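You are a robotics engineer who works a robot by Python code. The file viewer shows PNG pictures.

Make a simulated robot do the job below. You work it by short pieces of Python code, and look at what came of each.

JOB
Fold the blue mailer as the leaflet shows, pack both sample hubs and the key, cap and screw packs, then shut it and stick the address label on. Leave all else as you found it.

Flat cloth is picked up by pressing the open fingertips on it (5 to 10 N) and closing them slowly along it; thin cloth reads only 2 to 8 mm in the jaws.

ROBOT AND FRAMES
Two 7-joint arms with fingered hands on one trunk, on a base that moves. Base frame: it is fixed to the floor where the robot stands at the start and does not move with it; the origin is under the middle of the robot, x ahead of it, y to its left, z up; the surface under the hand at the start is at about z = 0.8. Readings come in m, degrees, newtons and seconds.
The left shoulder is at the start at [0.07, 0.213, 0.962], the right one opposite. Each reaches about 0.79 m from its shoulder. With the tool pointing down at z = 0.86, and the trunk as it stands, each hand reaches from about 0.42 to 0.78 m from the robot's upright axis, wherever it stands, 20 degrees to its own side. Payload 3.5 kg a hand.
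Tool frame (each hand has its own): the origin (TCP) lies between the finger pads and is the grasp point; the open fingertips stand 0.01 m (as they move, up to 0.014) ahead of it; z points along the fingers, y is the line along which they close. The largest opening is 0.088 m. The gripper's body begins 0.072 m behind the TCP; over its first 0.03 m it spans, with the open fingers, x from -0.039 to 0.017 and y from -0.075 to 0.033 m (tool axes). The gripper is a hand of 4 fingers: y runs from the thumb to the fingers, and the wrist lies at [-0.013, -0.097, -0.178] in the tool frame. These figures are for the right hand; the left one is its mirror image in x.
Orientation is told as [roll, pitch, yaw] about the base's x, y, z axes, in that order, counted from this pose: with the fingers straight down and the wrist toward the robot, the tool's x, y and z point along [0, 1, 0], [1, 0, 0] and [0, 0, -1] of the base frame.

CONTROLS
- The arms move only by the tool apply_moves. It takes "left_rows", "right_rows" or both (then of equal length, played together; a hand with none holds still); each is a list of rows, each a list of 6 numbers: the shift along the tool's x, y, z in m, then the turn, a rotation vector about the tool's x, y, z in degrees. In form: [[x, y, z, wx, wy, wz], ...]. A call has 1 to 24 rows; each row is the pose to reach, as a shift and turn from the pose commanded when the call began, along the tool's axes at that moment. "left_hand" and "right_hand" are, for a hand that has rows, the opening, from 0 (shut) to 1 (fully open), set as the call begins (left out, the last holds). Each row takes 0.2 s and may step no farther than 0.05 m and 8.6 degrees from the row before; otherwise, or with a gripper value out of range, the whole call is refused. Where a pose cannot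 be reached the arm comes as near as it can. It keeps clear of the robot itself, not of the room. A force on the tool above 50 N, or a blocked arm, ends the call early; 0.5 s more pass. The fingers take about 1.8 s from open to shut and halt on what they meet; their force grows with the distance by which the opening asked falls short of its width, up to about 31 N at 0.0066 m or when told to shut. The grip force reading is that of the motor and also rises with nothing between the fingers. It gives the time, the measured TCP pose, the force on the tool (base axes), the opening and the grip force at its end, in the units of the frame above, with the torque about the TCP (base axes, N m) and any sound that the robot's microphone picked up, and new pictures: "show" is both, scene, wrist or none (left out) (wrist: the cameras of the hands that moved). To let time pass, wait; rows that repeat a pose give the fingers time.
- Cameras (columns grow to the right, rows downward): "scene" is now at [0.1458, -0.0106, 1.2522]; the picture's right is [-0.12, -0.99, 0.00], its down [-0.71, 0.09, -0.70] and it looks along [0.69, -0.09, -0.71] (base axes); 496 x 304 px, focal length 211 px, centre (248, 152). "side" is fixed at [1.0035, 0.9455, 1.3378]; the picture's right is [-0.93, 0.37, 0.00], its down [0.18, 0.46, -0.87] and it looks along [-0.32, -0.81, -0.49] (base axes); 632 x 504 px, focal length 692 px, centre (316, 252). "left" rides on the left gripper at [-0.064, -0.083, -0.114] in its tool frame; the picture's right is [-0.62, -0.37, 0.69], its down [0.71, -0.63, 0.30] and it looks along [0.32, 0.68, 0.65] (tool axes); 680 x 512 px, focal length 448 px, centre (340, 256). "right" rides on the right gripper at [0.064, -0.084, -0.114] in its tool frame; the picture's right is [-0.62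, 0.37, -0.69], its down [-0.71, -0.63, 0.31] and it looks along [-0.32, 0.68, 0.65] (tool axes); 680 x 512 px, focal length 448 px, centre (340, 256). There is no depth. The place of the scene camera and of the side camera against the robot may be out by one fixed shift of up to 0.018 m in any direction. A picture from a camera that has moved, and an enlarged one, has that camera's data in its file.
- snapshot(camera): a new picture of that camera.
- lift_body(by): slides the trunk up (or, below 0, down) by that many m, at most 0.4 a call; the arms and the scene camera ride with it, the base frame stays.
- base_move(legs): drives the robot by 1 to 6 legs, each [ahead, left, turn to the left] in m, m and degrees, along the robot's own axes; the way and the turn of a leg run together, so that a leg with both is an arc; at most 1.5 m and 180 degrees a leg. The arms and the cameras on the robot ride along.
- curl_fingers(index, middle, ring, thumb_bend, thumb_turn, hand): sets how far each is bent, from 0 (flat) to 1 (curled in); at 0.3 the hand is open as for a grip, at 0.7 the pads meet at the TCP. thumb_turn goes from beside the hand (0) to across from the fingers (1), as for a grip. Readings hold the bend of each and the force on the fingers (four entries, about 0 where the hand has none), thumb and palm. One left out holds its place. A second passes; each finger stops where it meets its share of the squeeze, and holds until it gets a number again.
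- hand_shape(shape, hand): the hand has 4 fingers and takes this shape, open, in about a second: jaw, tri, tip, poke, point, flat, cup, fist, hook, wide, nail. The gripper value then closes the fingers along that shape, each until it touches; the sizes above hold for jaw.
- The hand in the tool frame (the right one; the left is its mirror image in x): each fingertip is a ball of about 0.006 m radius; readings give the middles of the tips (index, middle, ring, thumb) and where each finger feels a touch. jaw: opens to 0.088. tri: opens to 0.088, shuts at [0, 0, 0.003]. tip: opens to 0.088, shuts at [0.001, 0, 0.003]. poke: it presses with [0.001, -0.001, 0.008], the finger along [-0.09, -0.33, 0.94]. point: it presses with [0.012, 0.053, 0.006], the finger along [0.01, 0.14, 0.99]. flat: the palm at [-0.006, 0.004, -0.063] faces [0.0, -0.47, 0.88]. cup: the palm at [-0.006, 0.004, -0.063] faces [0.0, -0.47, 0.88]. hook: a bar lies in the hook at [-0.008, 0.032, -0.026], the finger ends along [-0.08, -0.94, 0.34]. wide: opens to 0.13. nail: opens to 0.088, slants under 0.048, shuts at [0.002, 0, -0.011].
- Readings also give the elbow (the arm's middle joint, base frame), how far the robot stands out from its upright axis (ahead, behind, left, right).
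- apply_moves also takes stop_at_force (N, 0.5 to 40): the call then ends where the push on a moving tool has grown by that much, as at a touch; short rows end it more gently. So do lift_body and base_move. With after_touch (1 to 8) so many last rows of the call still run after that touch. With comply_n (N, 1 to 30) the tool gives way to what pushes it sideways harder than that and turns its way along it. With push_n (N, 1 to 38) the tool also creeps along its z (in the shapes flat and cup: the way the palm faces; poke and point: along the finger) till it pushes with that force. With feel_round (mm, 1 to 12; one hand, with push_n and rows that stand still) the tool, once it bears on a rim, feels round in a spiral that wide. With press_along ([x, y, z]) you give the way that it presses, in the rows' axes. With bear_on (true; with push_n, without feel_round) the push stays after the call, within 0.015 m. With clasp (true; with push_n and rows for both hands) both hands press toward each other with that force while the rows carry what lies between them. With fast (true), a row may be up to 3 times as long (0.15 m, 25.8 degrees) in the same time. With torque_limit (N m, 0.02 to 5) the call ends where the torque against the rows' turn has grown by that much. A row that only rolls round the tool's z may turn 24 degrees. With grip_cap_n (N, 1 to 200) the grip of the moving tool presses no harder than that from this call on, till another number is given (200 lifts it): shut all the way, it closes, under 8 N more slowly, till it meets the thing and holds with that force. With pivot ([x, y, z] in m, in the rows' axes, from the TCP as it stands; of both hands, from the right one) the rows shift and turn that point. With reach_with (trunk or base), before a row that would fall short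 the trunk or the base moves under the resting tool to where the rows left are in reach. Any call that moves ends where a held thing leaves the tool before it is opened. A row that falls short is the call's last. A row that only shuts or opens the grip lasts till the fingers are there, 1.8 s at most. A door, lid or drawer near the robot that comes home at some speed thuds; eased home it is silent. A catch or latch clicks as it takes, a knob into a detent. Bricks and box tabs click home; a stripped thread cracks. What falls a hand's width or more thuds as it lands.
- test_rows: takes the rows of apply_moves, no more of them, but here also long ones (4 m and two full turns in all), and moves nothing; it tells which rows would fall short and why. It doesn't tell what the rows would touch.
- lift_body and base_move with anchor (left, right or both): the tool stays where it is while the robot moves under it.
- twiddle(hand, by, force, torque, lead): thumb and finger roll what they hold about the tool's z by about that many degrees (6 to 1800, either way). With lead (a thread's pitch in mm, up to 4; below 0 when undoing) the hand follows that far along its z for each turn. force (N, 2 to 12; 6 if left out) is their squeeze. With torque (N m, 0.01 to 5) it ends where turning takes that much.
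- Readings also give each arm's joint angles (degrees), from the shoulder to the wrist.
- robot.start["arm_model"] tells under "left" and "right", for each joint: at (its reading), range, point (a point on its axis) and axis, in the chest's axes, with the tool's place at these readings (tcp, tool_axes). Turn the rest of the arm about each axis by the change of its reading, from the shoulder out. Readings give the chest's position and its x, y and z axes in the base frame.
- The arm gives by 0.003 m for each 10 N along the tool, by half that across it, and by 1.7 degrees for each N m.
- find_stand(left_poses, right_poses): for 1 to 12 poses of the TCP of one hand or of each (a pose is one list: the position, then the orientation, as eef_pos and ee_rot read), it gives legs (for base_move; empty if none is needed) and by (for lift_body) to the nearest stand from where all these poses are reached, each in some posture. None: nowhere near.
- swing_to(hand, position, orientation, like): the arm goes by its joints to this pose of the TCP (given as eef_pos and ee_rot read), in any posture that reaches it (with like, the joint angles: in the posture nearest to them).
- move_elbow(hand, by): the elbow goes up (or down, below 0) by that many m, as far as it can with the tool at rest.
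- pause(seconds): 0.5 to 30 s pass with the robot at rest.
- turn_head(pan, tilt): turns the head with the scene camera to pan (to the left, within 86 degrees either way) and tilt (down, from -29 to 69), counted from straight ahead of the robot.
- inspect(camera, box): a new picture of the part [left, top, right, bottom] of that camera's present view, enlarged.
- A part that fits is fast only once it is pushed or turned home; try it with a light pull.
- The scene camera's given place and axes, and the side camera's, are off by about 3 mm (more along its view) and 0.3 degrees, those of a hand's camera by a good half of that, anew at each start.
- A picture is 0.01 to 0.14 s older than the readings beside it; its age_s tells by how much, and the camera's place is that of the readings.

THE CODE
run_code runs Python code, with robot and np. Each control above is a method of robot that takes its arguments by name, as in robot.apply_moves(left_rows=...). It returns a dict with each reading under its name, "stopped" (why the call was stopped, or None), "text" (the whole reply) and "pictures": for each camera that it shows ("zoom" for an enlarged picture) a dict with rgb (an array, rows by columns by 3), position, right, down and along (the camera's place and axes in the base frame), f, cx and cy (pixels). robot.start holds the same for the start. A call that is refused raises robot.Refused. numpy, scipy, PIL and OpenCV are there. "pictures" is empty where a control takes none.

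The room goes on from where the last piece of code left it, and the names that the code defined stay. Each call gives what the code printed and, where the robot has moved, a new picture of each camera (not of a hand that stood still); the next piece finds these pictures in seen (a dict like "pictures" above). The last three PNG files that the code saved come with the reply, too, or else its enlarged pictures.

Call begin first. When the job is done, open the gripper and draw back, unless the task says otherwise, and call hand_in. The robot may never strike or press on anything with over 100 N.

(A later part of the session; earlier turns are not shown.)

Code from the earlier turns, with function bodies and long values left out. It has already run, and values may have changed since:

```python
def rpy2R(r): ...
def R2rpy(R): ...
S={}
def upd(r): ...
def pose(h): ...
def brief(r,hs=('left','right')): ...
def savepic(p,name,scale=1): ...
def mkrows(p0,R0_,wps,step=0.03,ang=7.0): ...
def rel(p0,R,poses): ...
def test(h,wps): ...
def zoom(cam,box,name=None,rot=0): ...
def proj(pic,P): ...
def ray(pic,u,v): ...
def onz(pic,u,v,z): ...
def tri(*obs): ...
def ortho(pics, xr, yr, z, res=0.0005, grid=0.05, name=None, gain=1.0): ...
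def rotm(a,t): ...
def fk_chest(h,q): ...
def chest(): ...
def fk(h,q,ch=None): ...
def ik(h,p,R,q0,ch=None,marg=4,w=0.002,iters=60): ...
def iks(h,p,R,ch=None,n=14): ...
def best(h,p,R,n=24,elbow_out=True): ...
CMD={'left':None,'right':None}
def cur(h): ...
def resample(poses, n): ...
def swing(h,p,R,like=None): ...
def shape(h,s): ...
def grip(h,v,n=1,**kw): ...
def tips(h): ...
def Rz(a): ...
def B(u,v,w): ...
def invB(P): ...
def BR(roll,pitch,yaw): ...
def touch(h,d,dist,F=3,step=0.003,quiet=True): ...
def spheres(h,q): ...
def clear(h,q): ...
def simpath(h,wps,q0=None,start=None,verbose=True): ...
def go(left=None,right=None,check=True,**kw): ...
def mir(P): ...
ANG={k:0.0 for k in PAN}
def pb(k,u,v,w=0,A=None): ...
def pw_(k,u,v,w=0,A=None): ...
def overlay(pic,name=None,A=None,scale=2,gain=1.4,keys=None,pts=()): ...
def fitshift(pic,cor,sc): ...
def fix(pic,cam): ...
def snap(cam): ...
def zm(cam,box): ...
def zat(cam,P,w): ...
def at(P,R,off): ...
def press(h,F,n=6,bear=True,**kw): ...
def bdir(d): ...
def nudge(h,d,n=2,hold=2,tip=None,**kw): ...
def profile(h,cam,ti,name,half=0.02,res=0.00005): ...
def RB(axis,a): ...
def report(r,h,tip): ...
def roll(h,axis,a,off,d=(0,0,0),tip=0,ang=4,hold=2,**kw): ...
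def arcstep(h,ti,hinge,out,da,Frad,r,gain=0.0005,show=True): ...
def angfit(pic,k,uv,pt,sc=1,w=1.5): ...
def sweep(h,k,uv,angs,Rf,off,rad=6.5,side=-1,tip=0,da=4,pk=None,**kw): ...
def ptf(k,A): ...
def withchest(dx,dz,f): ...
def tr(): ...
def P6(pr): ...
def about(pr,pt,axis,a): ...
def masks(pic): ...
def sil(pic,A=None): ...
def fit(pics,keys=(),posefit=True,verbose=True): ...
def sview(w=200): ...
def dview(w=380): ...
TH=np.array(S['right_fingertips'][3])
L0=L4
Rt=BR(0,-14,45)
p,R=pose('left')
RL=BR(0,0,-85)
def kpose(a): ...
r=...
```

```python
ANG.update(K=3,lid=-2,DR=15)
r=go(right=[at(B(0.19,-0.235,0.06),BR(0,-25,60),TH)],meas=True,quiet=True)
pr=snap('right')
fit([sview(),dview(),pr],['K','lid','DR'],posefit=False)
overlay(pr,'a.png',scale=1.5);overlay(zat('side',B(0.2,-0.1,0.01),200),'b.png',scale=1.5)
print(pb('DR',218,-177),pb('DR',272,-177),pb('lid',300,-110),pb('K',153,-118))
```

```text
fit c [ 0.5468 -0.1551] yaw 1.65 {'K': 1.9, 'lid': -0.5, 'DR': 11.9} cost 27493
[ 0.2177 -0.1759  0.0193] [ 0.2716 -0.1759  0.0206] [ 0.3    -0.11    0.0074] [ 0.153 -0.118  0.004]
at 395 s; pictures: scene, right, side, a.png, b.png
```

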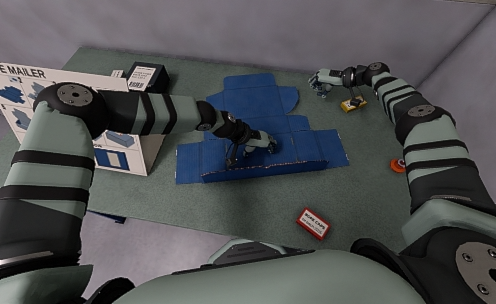

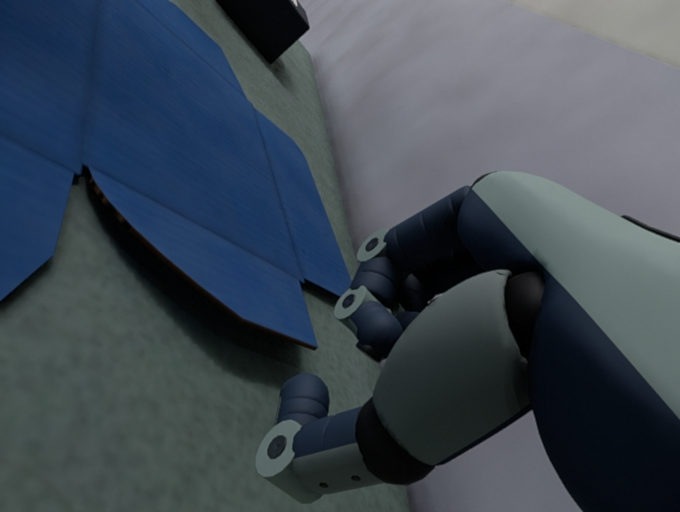

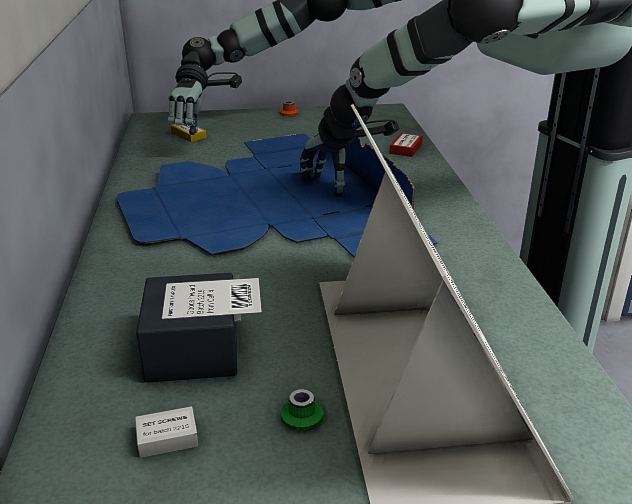

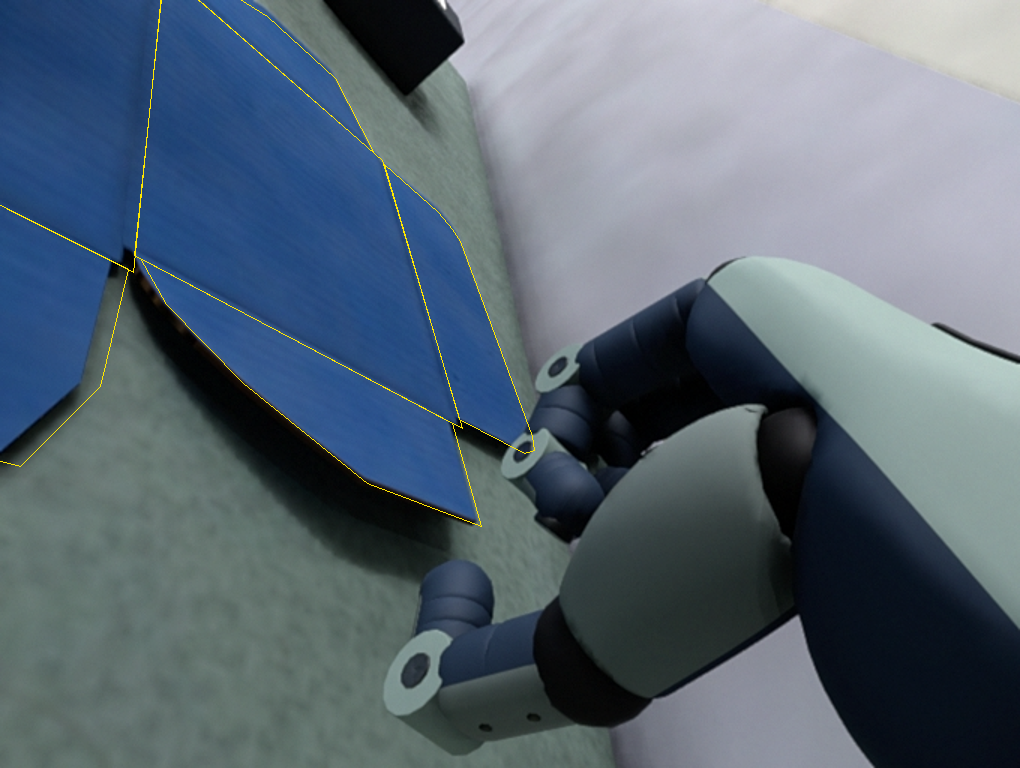

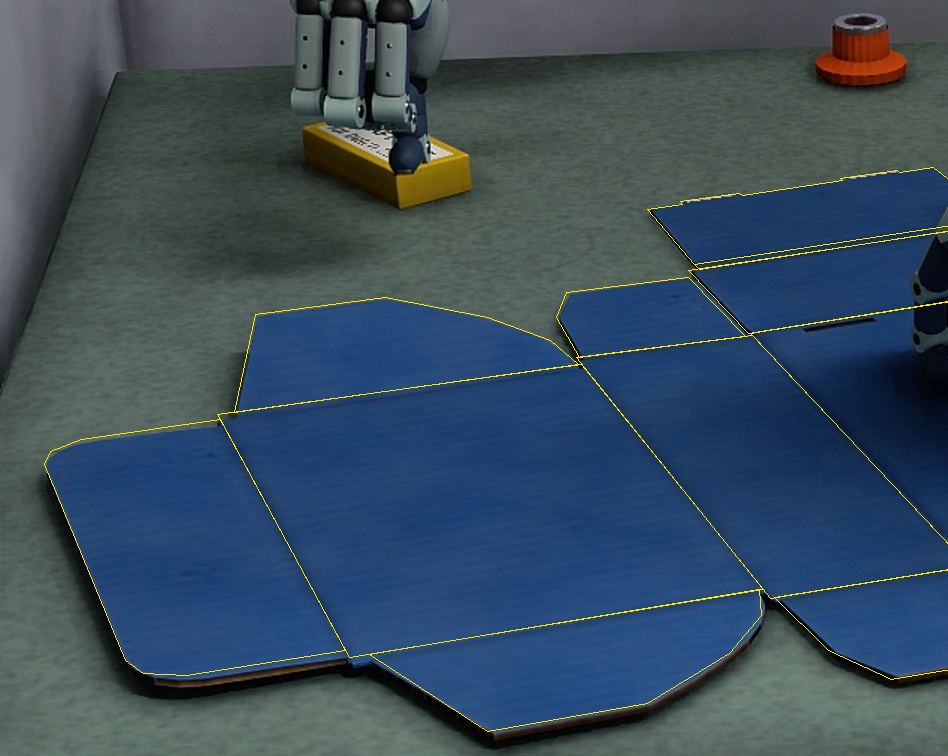

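```python
def kp(a,u,v,dr,yaw=50,pit=-14):
    P=pw_('DR',u,v,-8,{'K':a,'lid':0.1*min(a,20),'DR':dr})
    return at(P,RB([0,1,0],-max(a-2,0))@BR(0,pit,yaw),TH)
Rt=BR(0,-14,48)
r=go(right=[at(B(0.195,-0.195,0.03),Rt,TH),at(B(0.198,-0.19,0.0085),Rt,TH),at(B(0.213,-0.163,0.0085),Rt,TH)],step=0.008,hold=2,meas=True,quiet=True);report(r,'right',3)
r=go(right=[kp(6,211,-162,15),kp(8,196,-150,17),kp(10,180,-136,20)],step=0.005,hold=2,quiet=True);report(r,'right',3)
ANG.update(K=10,lid=1,DR=20)
pr=snap('right');zd=zat('side',B(0.2,-0.05,0.01),260)
fit([zd,pr],['K','lid','DR'],posefit=False)
overlay(pr,'a.png',scale=1.5,pts=tips('right'));overlay(zd,'b.png',scale=1.5,pts=tips('right'))
```

```text
r tip [ 212.2 -162.6   11.7] F [ 0.1  0.1 -0.4] [0.0, 0.0, 0.1, 0.0, 0.1, 0.0] 
r tip [ 179.  -137.4   23.7] F [ 0.2 -1.2 -1.1] [0.0, 0.1, 0.0, 0.0, 1.9, 0.0] 
fit c [ 0.5468 -0.1551] yaw 1.65 {'K': 9.2, 'lid': 2.0, 'DR': 22.7} cost 26711
at 403 s; pictures: scene, right, side, a.png, b.png
```

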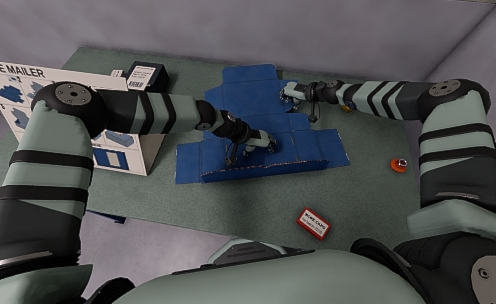

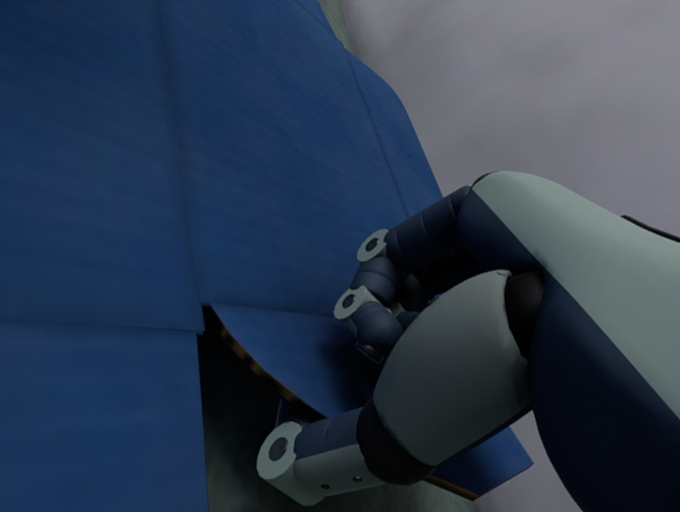

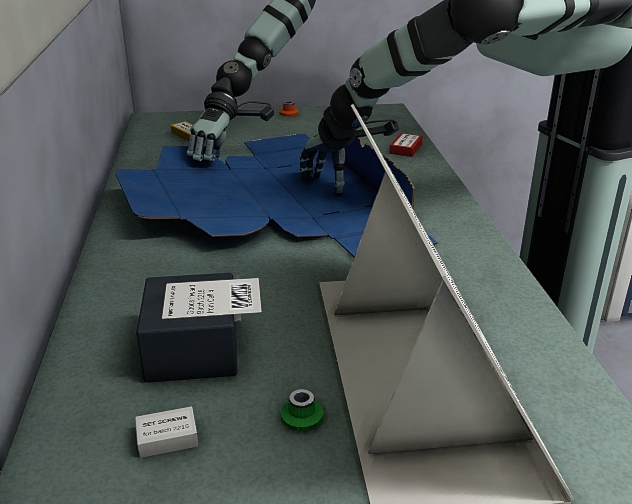

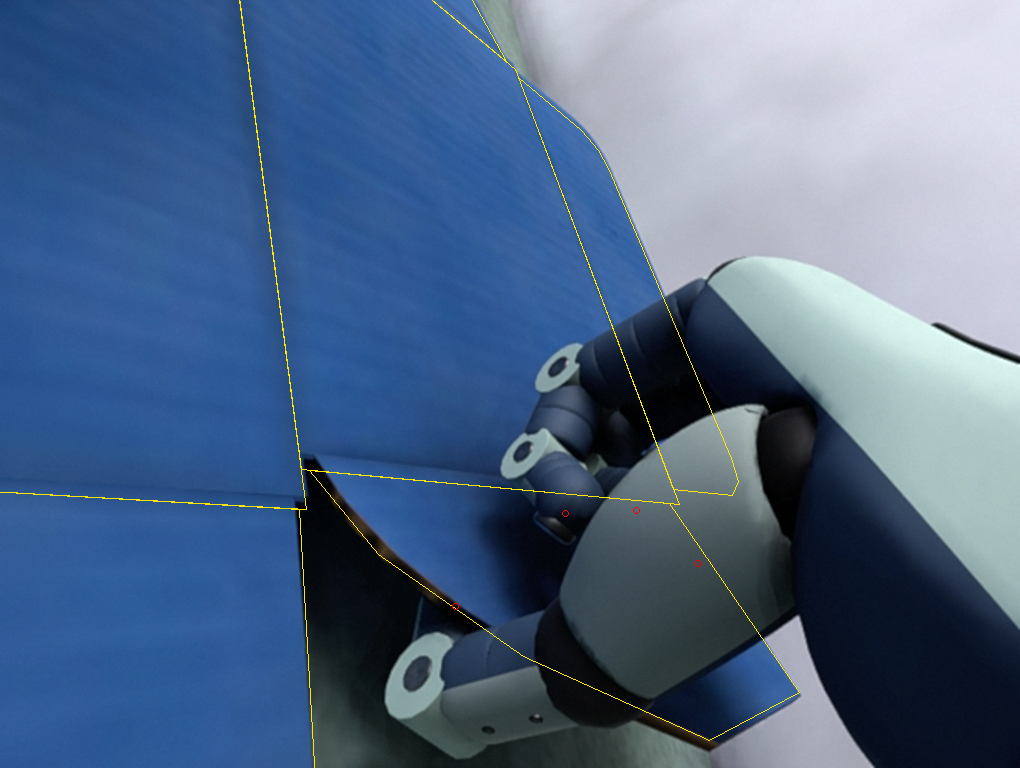

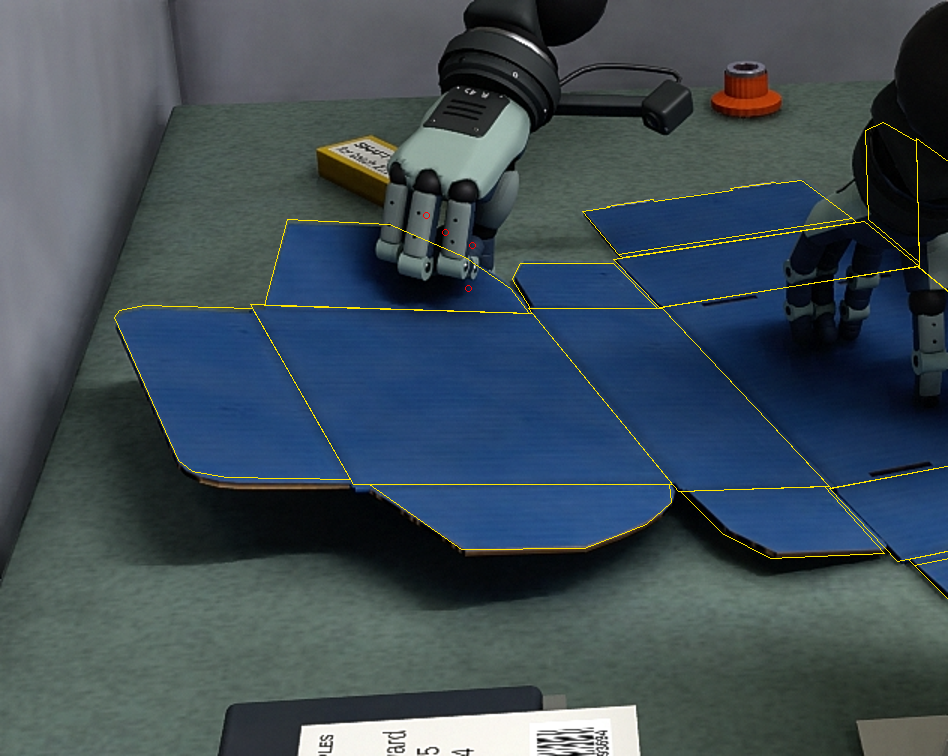

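```python
prev=10
for a in (14,20,28,36,44,52,60):
    dr=min(20+(a-10)*0.8,30)
    r=go(right=[kp(x,175,-133,dr) for x in np.linspace(prev,a,3)[1:]],step=0.008,hold=2,quiet=True);print(a,end=' ');report(r,'right',3);prev=a
    if r['stopped'] or r['right_finger forces'][4]<0.5:break
ANG.update(K=a,lid=2,DR=30)
pr=snap('right');zd=dview()
fit([zd,sview()],['K','lid','DR'],posefit=False)
overlay(zd,'b.png',scale=1.5,pts=tips('right'))
```

```text
14 r tip [ 171.1 -135.2   27.7] F [ 0.9 -1.  -1.3] [0.1, 0.0, 0.1, 0.1, 1.6, 0.0] 
20 r tip [ 168.2 -134.6   39.9] F [ 1.3 -0.5 -1.7] [0.1, 0.0, 0.0, 0.0, 2.3, 0.0] 
28 r tip [ 162.  -135.2   53.4] F [ 1.5 -0.4 -2.5] [0.1, 0.0, 0.1, 0.1, 3.4, 0.0] 
36 r tip [ 153.5 -136.3   64.7] F [ 1.9 -0.4 -2. ] [0.0, 0.1, 0.0, 0.0, 2.6, 0.0] 
44 r tip [ 145.  -135.4   75.4] F [ 2.2 -0.9 -2.2] [0.0, 0.1, 0.0, 0.0, 3.4, 0.1] 
52 r tip [ 134.2 -134.5   82.9] F [ 2.2 -0.8 -2. ] [0.0, 0.1, 0.0, 0.0, 3.0, 0.0] 
60 r tip [ 122.8 -135.    90.4] F [ 2.4 -0.9 -1.9] [0.0, 0.1, 0.1, 0.0, 3.4, 0.1] 
fit c [ 0.5468 -0.1551] yaw 1.65 {'K': 59.2, 'lid': -1.0, 'DR': 33.7} cost 4131
at 412 s; pictures: scene, right, left, side, b.png
```

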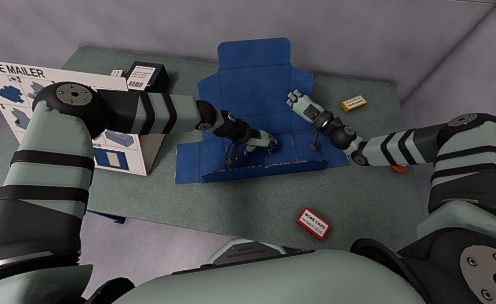

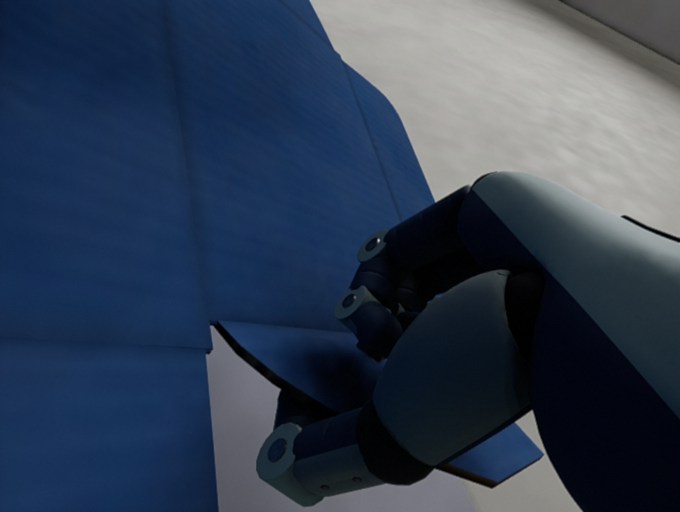

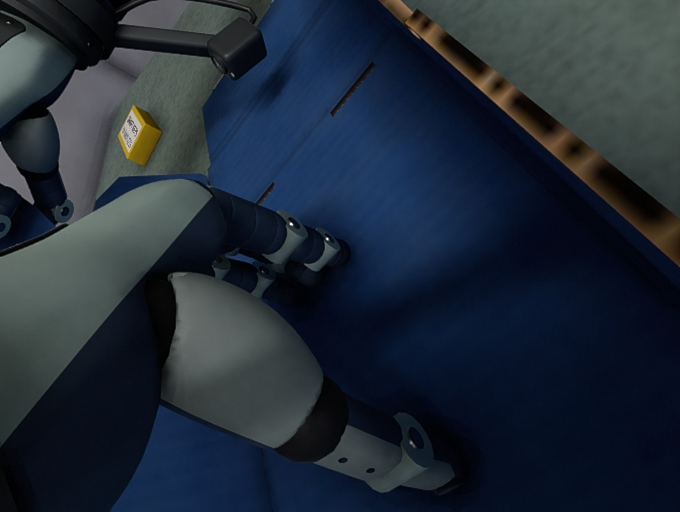

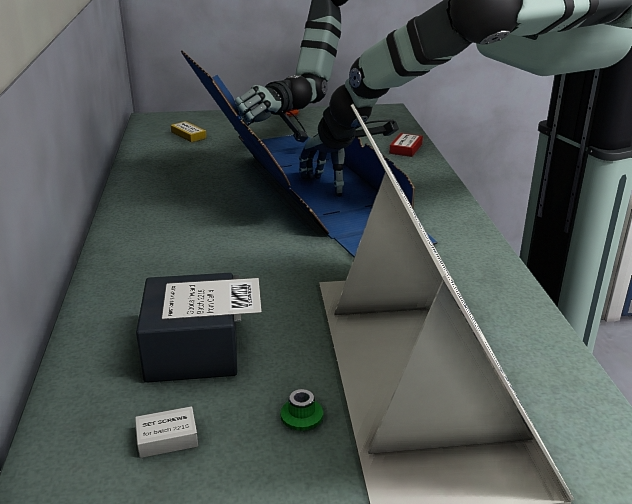

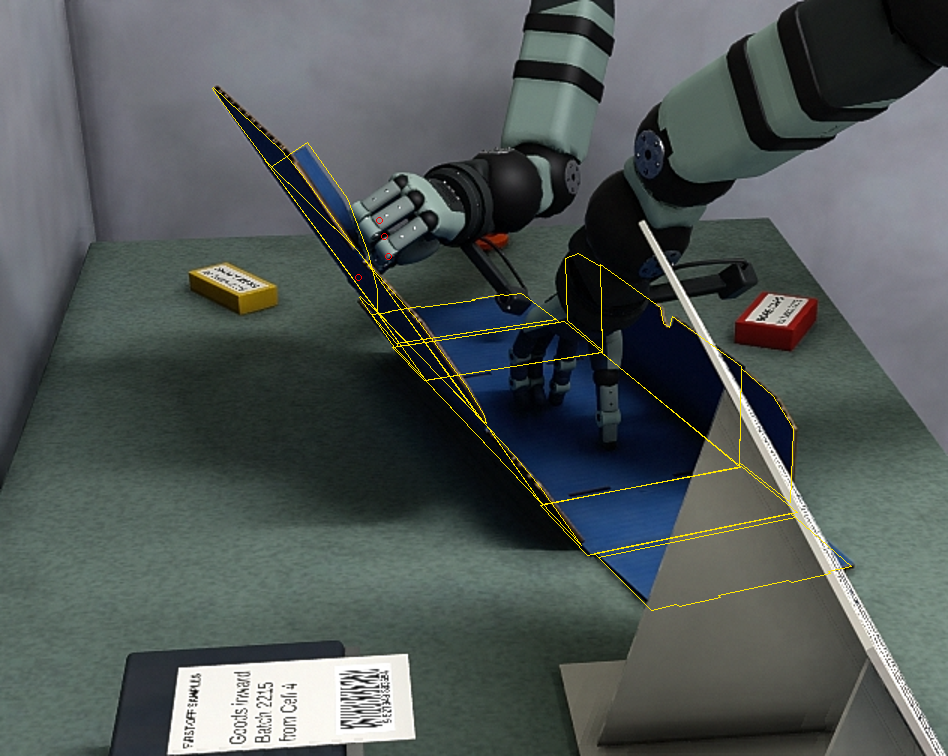

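```python
def kq(a,yaw,rot,u=175,v=-133,dr=31,w=-8):
    return at(pw_('DR',u,v,w,{'K':a,'lid':1,'DR':dr}),RB([0,1,0],-rot)@BR(0,-14,yaw),TH)
w=[kq(66,60,60),kq(74,70,64),kq(82,78,70),kq(88,82,74)]
simpath('right',w)
for x in w:
    r=go(right=[x],step=0.006,ang=4,hold=2,quiet=True);report(r,'right',3)
    if r['stopped'] or r['right_finger forces'][4]<0.5:break
r=go(right=[kq(76,82,64),kq(64,82,54),kq(52,82,46)],step=0.008,ang=4,hold=2,quiet=True);report(r,'right',3)
ANG.update(K=57,lid=0,DR=20)
zd=dview();fit([zd,sview()],['K','lid','DR'],posefit=False)
overlay(zd,'b.png',scale=1.5,pts=tips('right'))
```

```text
right sim err 0.000 jointmargin 1 {'rwall': 0.136, 'bwall': 0.279, 'leaf': 0.426, 'table': 0.03} [  94.   50.   16.  102.  -65.   -5. -171.]
r tip [ 114.6 -134.8   95.4] F [ 2.4 -1.  -1.5] [0.1, 0.0, 0.1, 0.0, 3.1, 0.1] 
r tip [ 101.9 -134.3   99.2] F [ 2.7 -1.4 -0.8] [0.1, 0.0, 0.0, 0.0, 3.4, 0.0] 
r tip [  86.9 -136.8  101.5] F [ 3.  -2.2 -1.4] [0.0, 0.0, 0.1, 0.1, 5.1, 0.1] 
r tip [  78.2 -135.9  101.9] F [ 2.5 -2.2 -1.6] [0.0, 0.1, 0.0, 0.0, 4.7, 0.0] 
r tip [ 134.3 -137.9   84.2] F [-0.6 -2.6 -1.5] [0.1, 0.0, 0.0, 0.0, 3.1, 0.0] 
fit c [ 0.5468 -0.1551] yaw 1.65 {'K': 51.7, 'lid': -0.3, 'DR': 31.3} cost 4424
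at 419 s; pictures: scene, right, side, b.png
```

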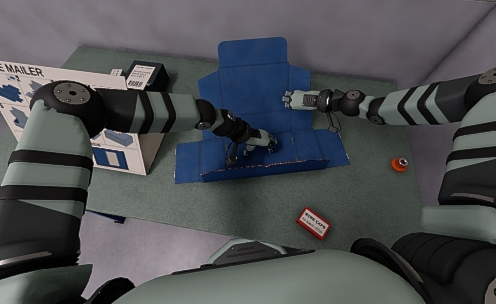

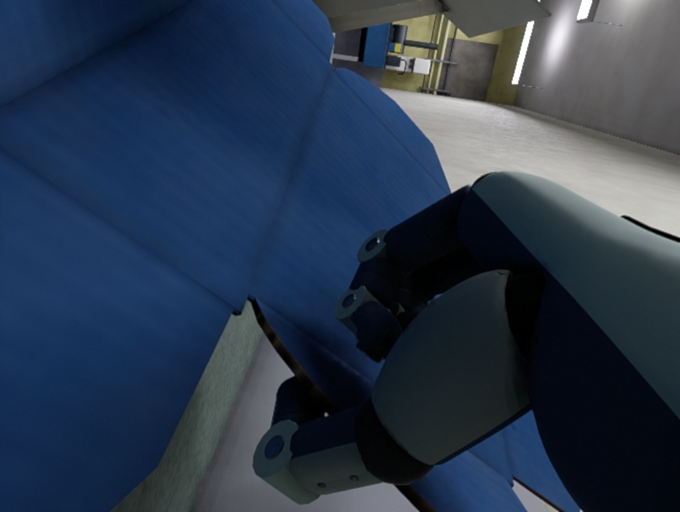

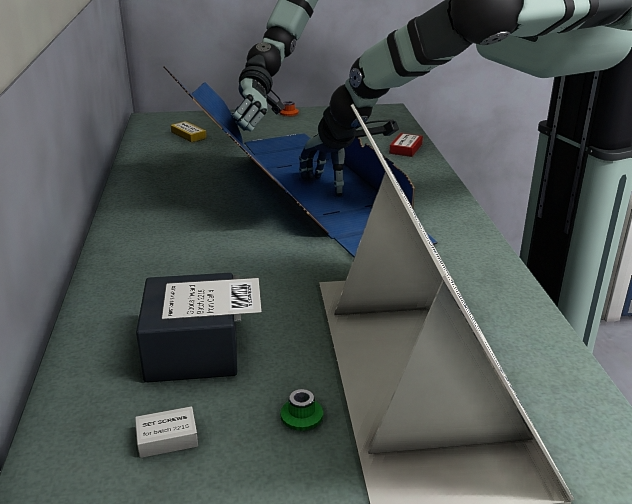

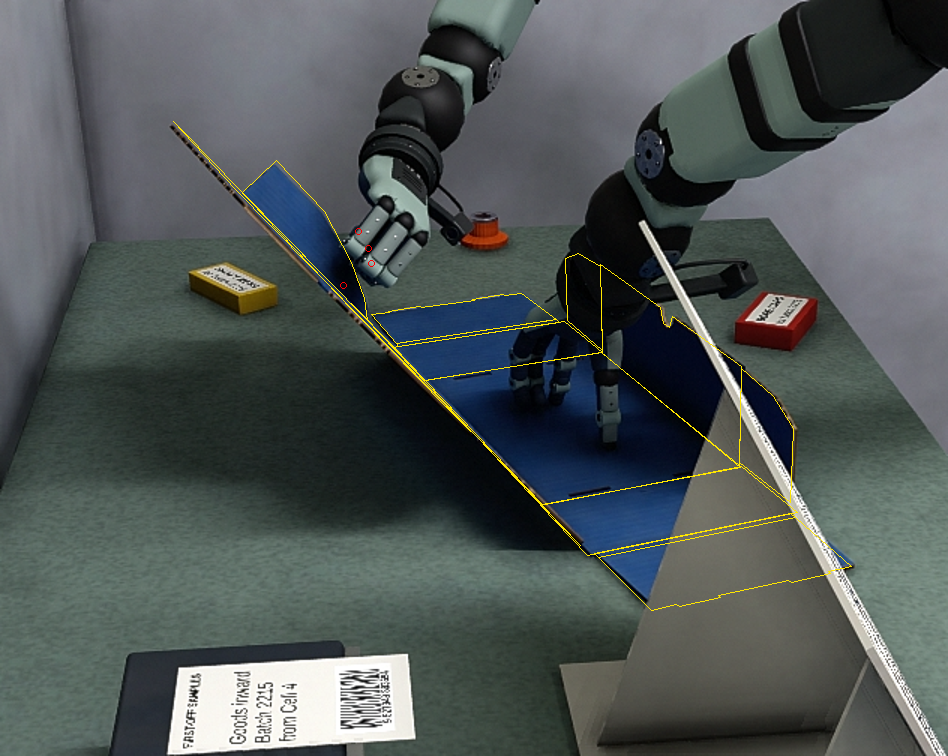

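```python
Rk=cur('right')[1]
def kl(u,v,w,a=55): return at(pw_('lid',u,v,w,{'K':a,'lid':0}),Rk,TH)
r=go(right=[kl(170,-142,2),kl(166,-152,4)],step=0.004,hold=2,quiet=True);report(r,'right',3)
r=go(right=[kl(166,-156,40),at(B(0.10,-0.22,0.14),BR(0,-10,70),TH)],step=0.012,hold=2,quiet=True);report(r,'right',3)
zd=dview();zs=sview();fit([zd,zs],['K','lid','DR'],posefit=False)
overlay(zd,'b.png',scale=1.5);overlay(zs,'a.png',scale=2)
```

```text
r tip [ 124.7 -152.    80.7] F [-0.4 -0.3  0.2] [0.1, 0.0, 0.0, 0.0, 0.0, 0.0] 
r tip [ 100.5 -219.7  142.4] F [-0.2 -0.1  0.1] [0.0, 0.0, 0.1, 0.0, 0.0, 0.0] 
fit c [ 0.5468 -0.1551] yaw 1.65 {'K': 44.4, 'lid': -0.4, 'DR': 18.7} cost 3133
at 424 s; pictures: scene, right, side, b.png, a.png
```

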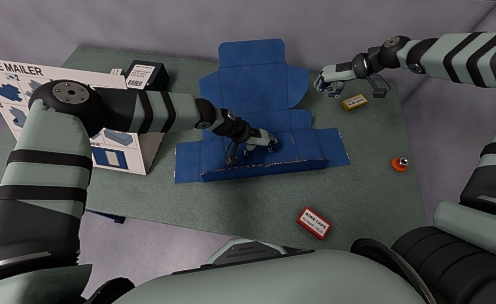

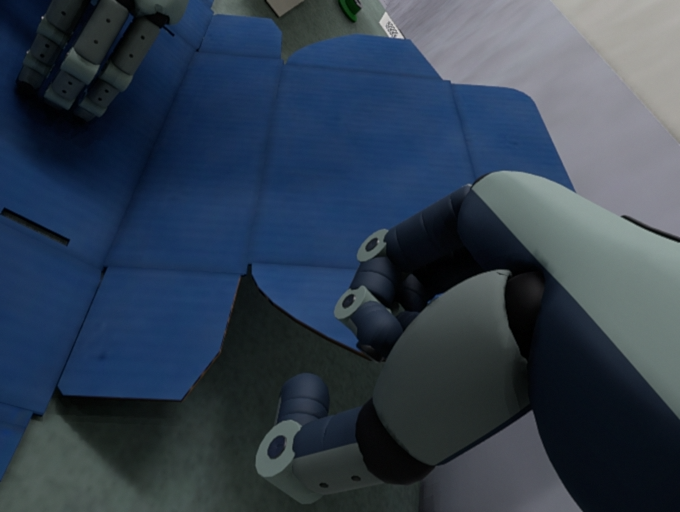

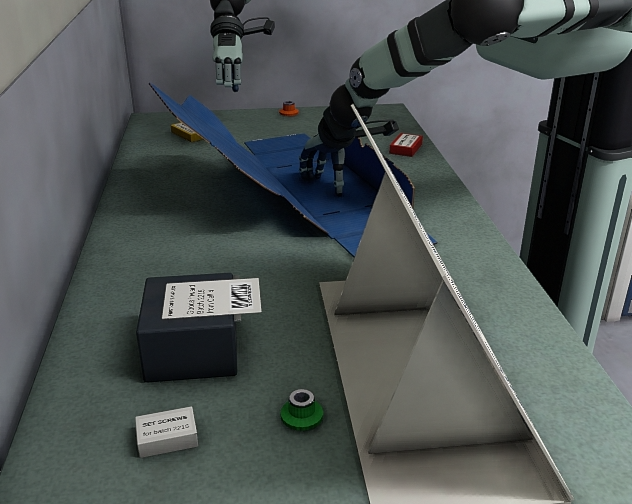

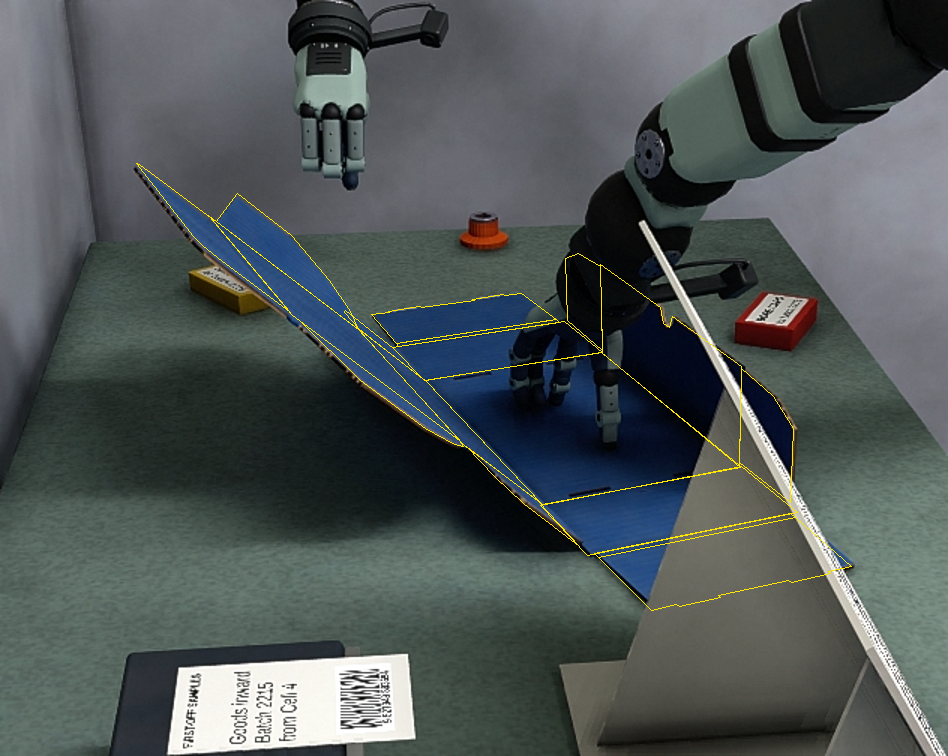

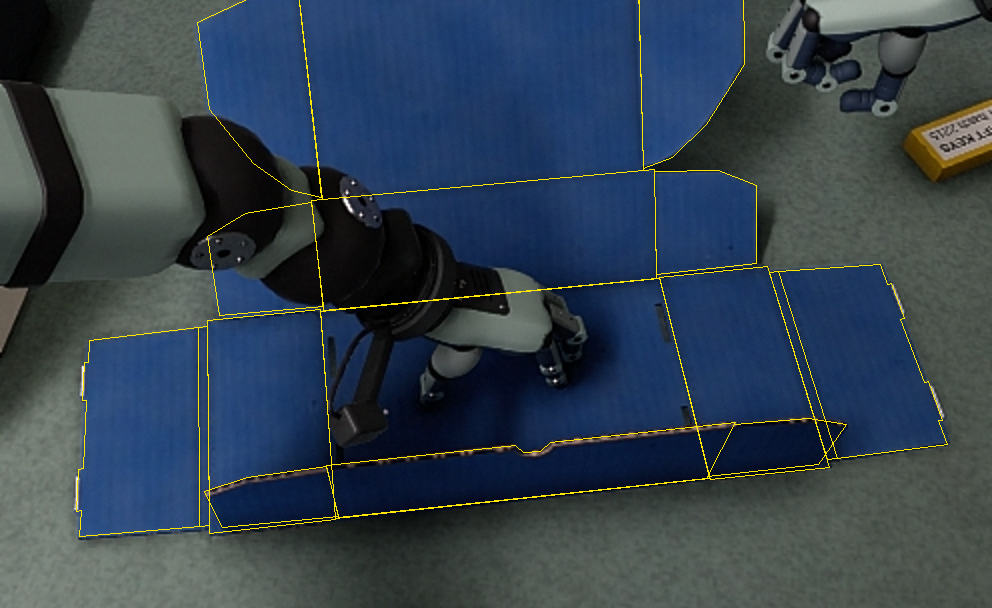

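```python
go(right=[at(B(0.10,-0.22,0.22),BR(0,-10,50),TH)],meas=True,quiet=True)
shape('right','point');r=upd(robot.pause(seconds=0.5));print(S['right_fingertips'])
PT=np.array(S['right_fingertips'][0])
def lp_(a,v=-60,load=1.0,yaw=None,pit=None):
    A={'K':a,'lid':10*load,'T':3*load}
    e=pb('T',373,v,0,A);f=pb('T',353,v,-7.5,A)
    P=e+[0.0075,0,-0.02] if a+13*load<88 else f
    yaw=np.interp(a,[45,100,125],[35,80,90]) if yaw is None else yaw
    pit=np.interp(a,[45,100,125],[5,-15,-25]) if pit is None else pit
    return at(B(*P),BR(0,pit,yaw),PT)
w=[lp_(a) for a in range(45,126,5)]
simpath('right',w);print(test('right',w[::2]))
wl=[(B(0,0.01,0.11),RL),(B(-0.035,0.21,0.11),RL),(B(-0.035,0.21,0.015),RL)]
simpath('left',wl)
```

```text
[[0.0106, 0.0524, -0.0003], [-0.0083, -0.0054, -0.0492], [-0.0211, -0.008, -0.054], [0.0149, 0.026, -0.023]]
right sim err 0.000 jointmargin 9 {'rwall': 0.069, 'bwall': 0.142, 'leaf': 0.395, 'table': 0.229} [ 160.   63.   -6.  125.   -2.  -44. -111.]
every row is in reach
right fingertips at the last pose, as now bent (base frame): [[0.444, -0.218, 1.011], [0.466, -0.291, 1.031], [0.479, -0.294, 1.034], [0.441, -0.252, 1.021]]
left sim err 0.000 jointmargin 27 {'rwall': 0.56, 'bwall': 0.393, 'leaf': 0.057, 'table': 0.06} [ 102.   43.   44.  109.   17.  -12. -111.]
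at 427 s; pictures: scene, right, side
```

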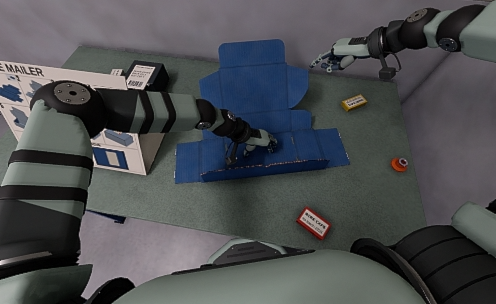

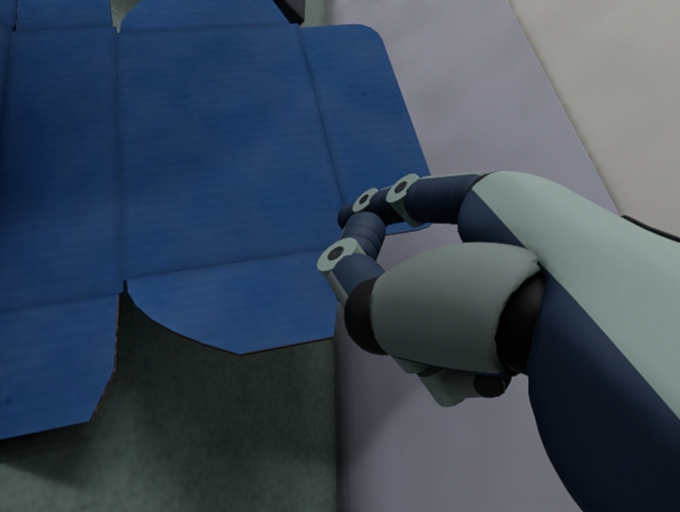

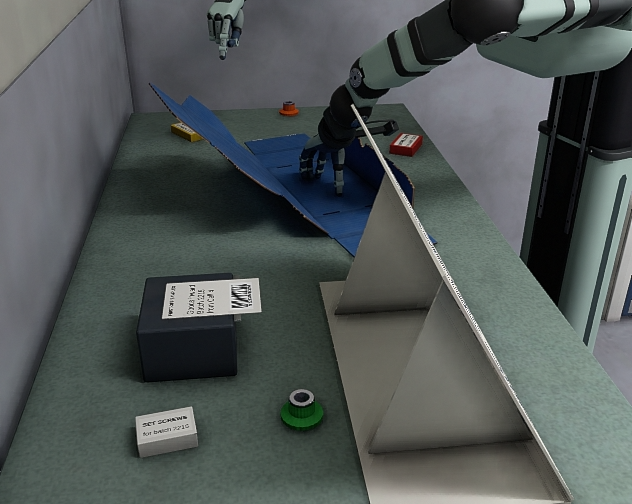

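```python
r=upd(robot.curl_fingers(thumb_bend=1.0,thumb_turn=1.0,hand='right'));print(S['right_fingertips'])
go(left=[(B(0,0.01,0.05),RL),(B(-0.01,0.08,0.05),RL)],meas=True,quiet=True)
r=upd(robot.lift_body(by=0.07,anchor='left'));CMD['left']=CMD['right']=None
RL2=BR(0,0,-88)
go(left=[(B(-0.032,0.205,0.04),RL2),(B(-0.032,0.205,0.02),RL2)],meas=True,quiet=True)
touch('left',[0,0,-1],0.02,F=2.5,step=0.002)
press('left',15,n=8);print(invB(tips('left')))
e=pb('T',373,-60)
Rs=BR(0,5,35)
go(right=[at(B(e[0]-0.02,-0.08,e[2]+0.06),Rs,PT),at(B(e[0]+0.016,-0.06,e[2]+0.03),Rs,PT),at(B(e[0]+0.016,-0.06,e[2]-0.014),Rs,PT)],meas=True)
overlay(dview(420),'b.png',scale=1.5,pts=tips('right'))
```

```text
[[0.0106, 0.0524, -0.0003], [-0.0083, -0.0054, -0.0492], [-0.0211, -0.008, -0.054], [0.0086, 0.0298, -0.0284]]
t 436.5 stopped: None
  left [0.5103, 0.0481, 0.8121] [0.0, -1.2, -86.0] F [-1.3, 4.0, 15.8] gap 0.0804 ff [0.1, 13.2, 0.0, 0.0, 1.9, 0.0] q [91.9, 34.9, 39.0, 97.1, 6.2, -14.5, -116.2]
   left joints allow a turn about the tool's z of: [110.0, -90.0] | stops so far: 1
[[-0.0343  0.1615  0.0097]
 [-0.0196  0.1598  0.01  ]
 [-0.0057  0.1593  0.0131]
 [-0.0331  0.2498  0.0093]]
t 439.5 stopped: None
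  right [0.8198, -0.2472, 1.0007] [-0.1, 4.7, 36.9] F [-0.4, -0.9, 0.3] gap 0.0211 ff [0.1, 0.0, 0.0, 0.1, 0.0, 0.1] q [101.5, 11.2, 25.5, 34.9, 6.7, -42.8, -50.7]
   right joints allow a turn about the tool's z of: [70.0, 0.0] | stops so far: 1
at 440 s; pictures: scene, right, left, side, b.png
```

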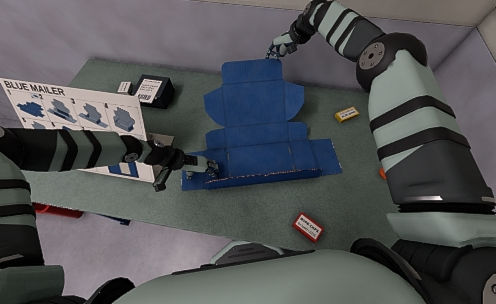

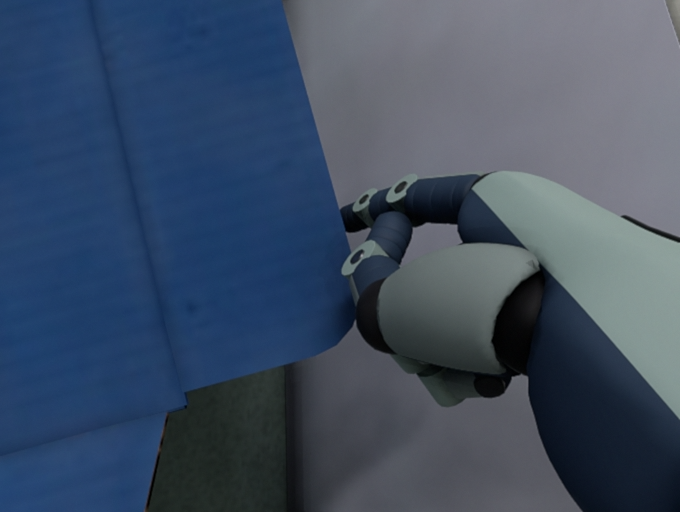

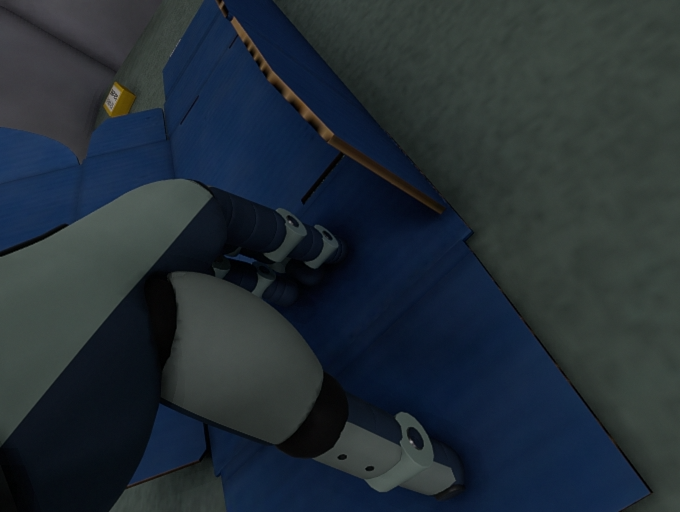

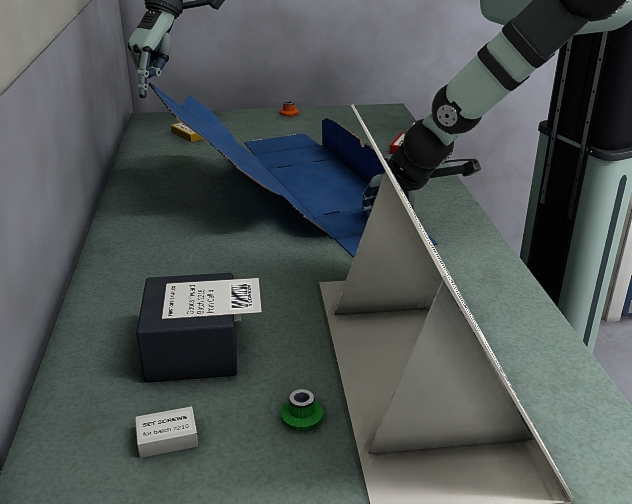

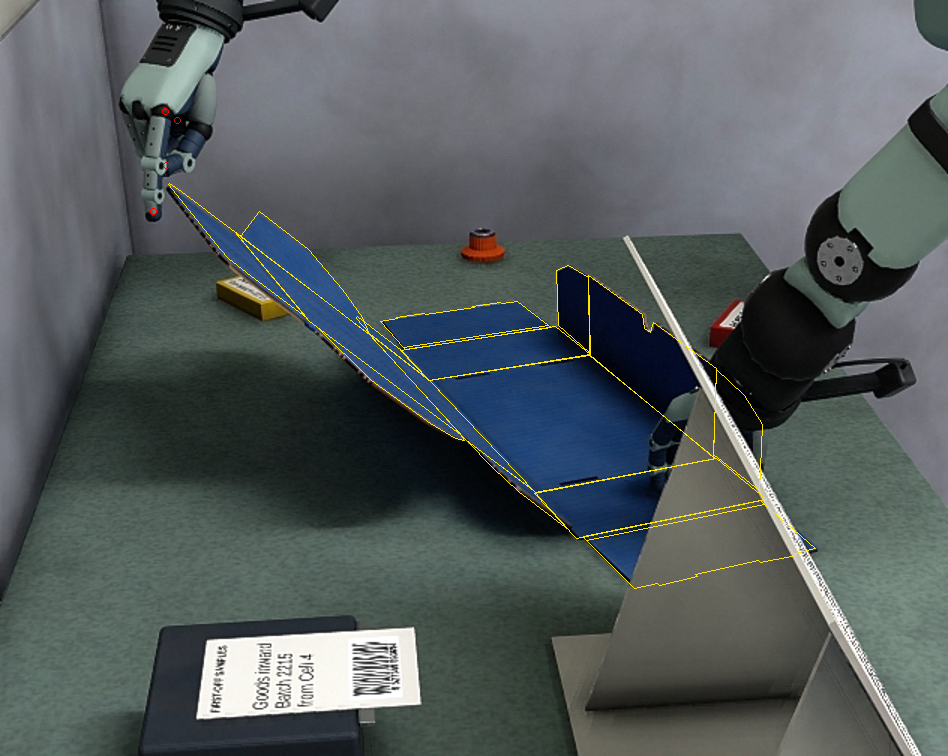

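```python
def lp_(a,v=-60,load=1.0):
    A={'K':a,'lid':9*load,'T':3*load}
    e=pb('T',373,v,0,A);f=pb('T',357,v,-7.5,A)
    P=e+[0.0075,0,-0.016] if a+12*load<88 else f
    return at(B(*P),BR(0,np.interp(a,[45,100,125],[5,-12,-22]),np.interp(a,[45,100,125],[35,75,85])),PT)
def rpull(seq):
    for a0,a1,l0,l1 in seq:
        n=max(2,int(abs(a1-a0)/4)+1)
        r=go(right=[lp_(a,load=l) for a,l in zip(np.linspace(a0,a1,n),np.linspace(l0,l1,n))],step=0.015,hold=2,quiet=True);print(a1,'wall %.3f'%clear('right',S['right_joint angles'])['rwall'],end=' ');report(r,'right',0)
        if r['stopped']:break
rpull([(45,55,0,0.5),(58,72,0.6,1),(76,88,1,1),(92,100,1,1)])
ANG.update(K=100,lid=9,T=3)
zd=dview(460);fit([zd,sview(240)],['K','lid'])
overlay(zd,'b.png',scale=1.5,pts=tips('right'))
```

```text
55 wall 0.279 r tip [240.6 -58.5 241. ] F [1.1 0.1 1.2] [1.5, 0.0, 0.1, 0.0, 0.0, 0.0] 
72 wall 0.201 r tip [138.4 -60.6 279.1] F [ 0.5  0.3 -0.1] [0.4, 0.0, 0.1, 0.1, 0.0, 0.0] 
88 wall 0.152 r tip [ 61.5 -60.4 283.8] F [0.5 0.1 0.1] [0.6, 0.1, 0.0, 0.1, 0.1, 0.0] 
100 wall 0.122 r tip [  4.  -61.1 275.3] F [0.6 0.3 0.1] [0.6, 0.1, 0.0, 0.0, 0.0, 0.1] 
fit c [ 0.5454 -0.1562] yaw 1.69 {'K': 100.1, 'lid': 8.1} cost 1938
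at 449 s; pictures: scene, right, left, side, b.png
```

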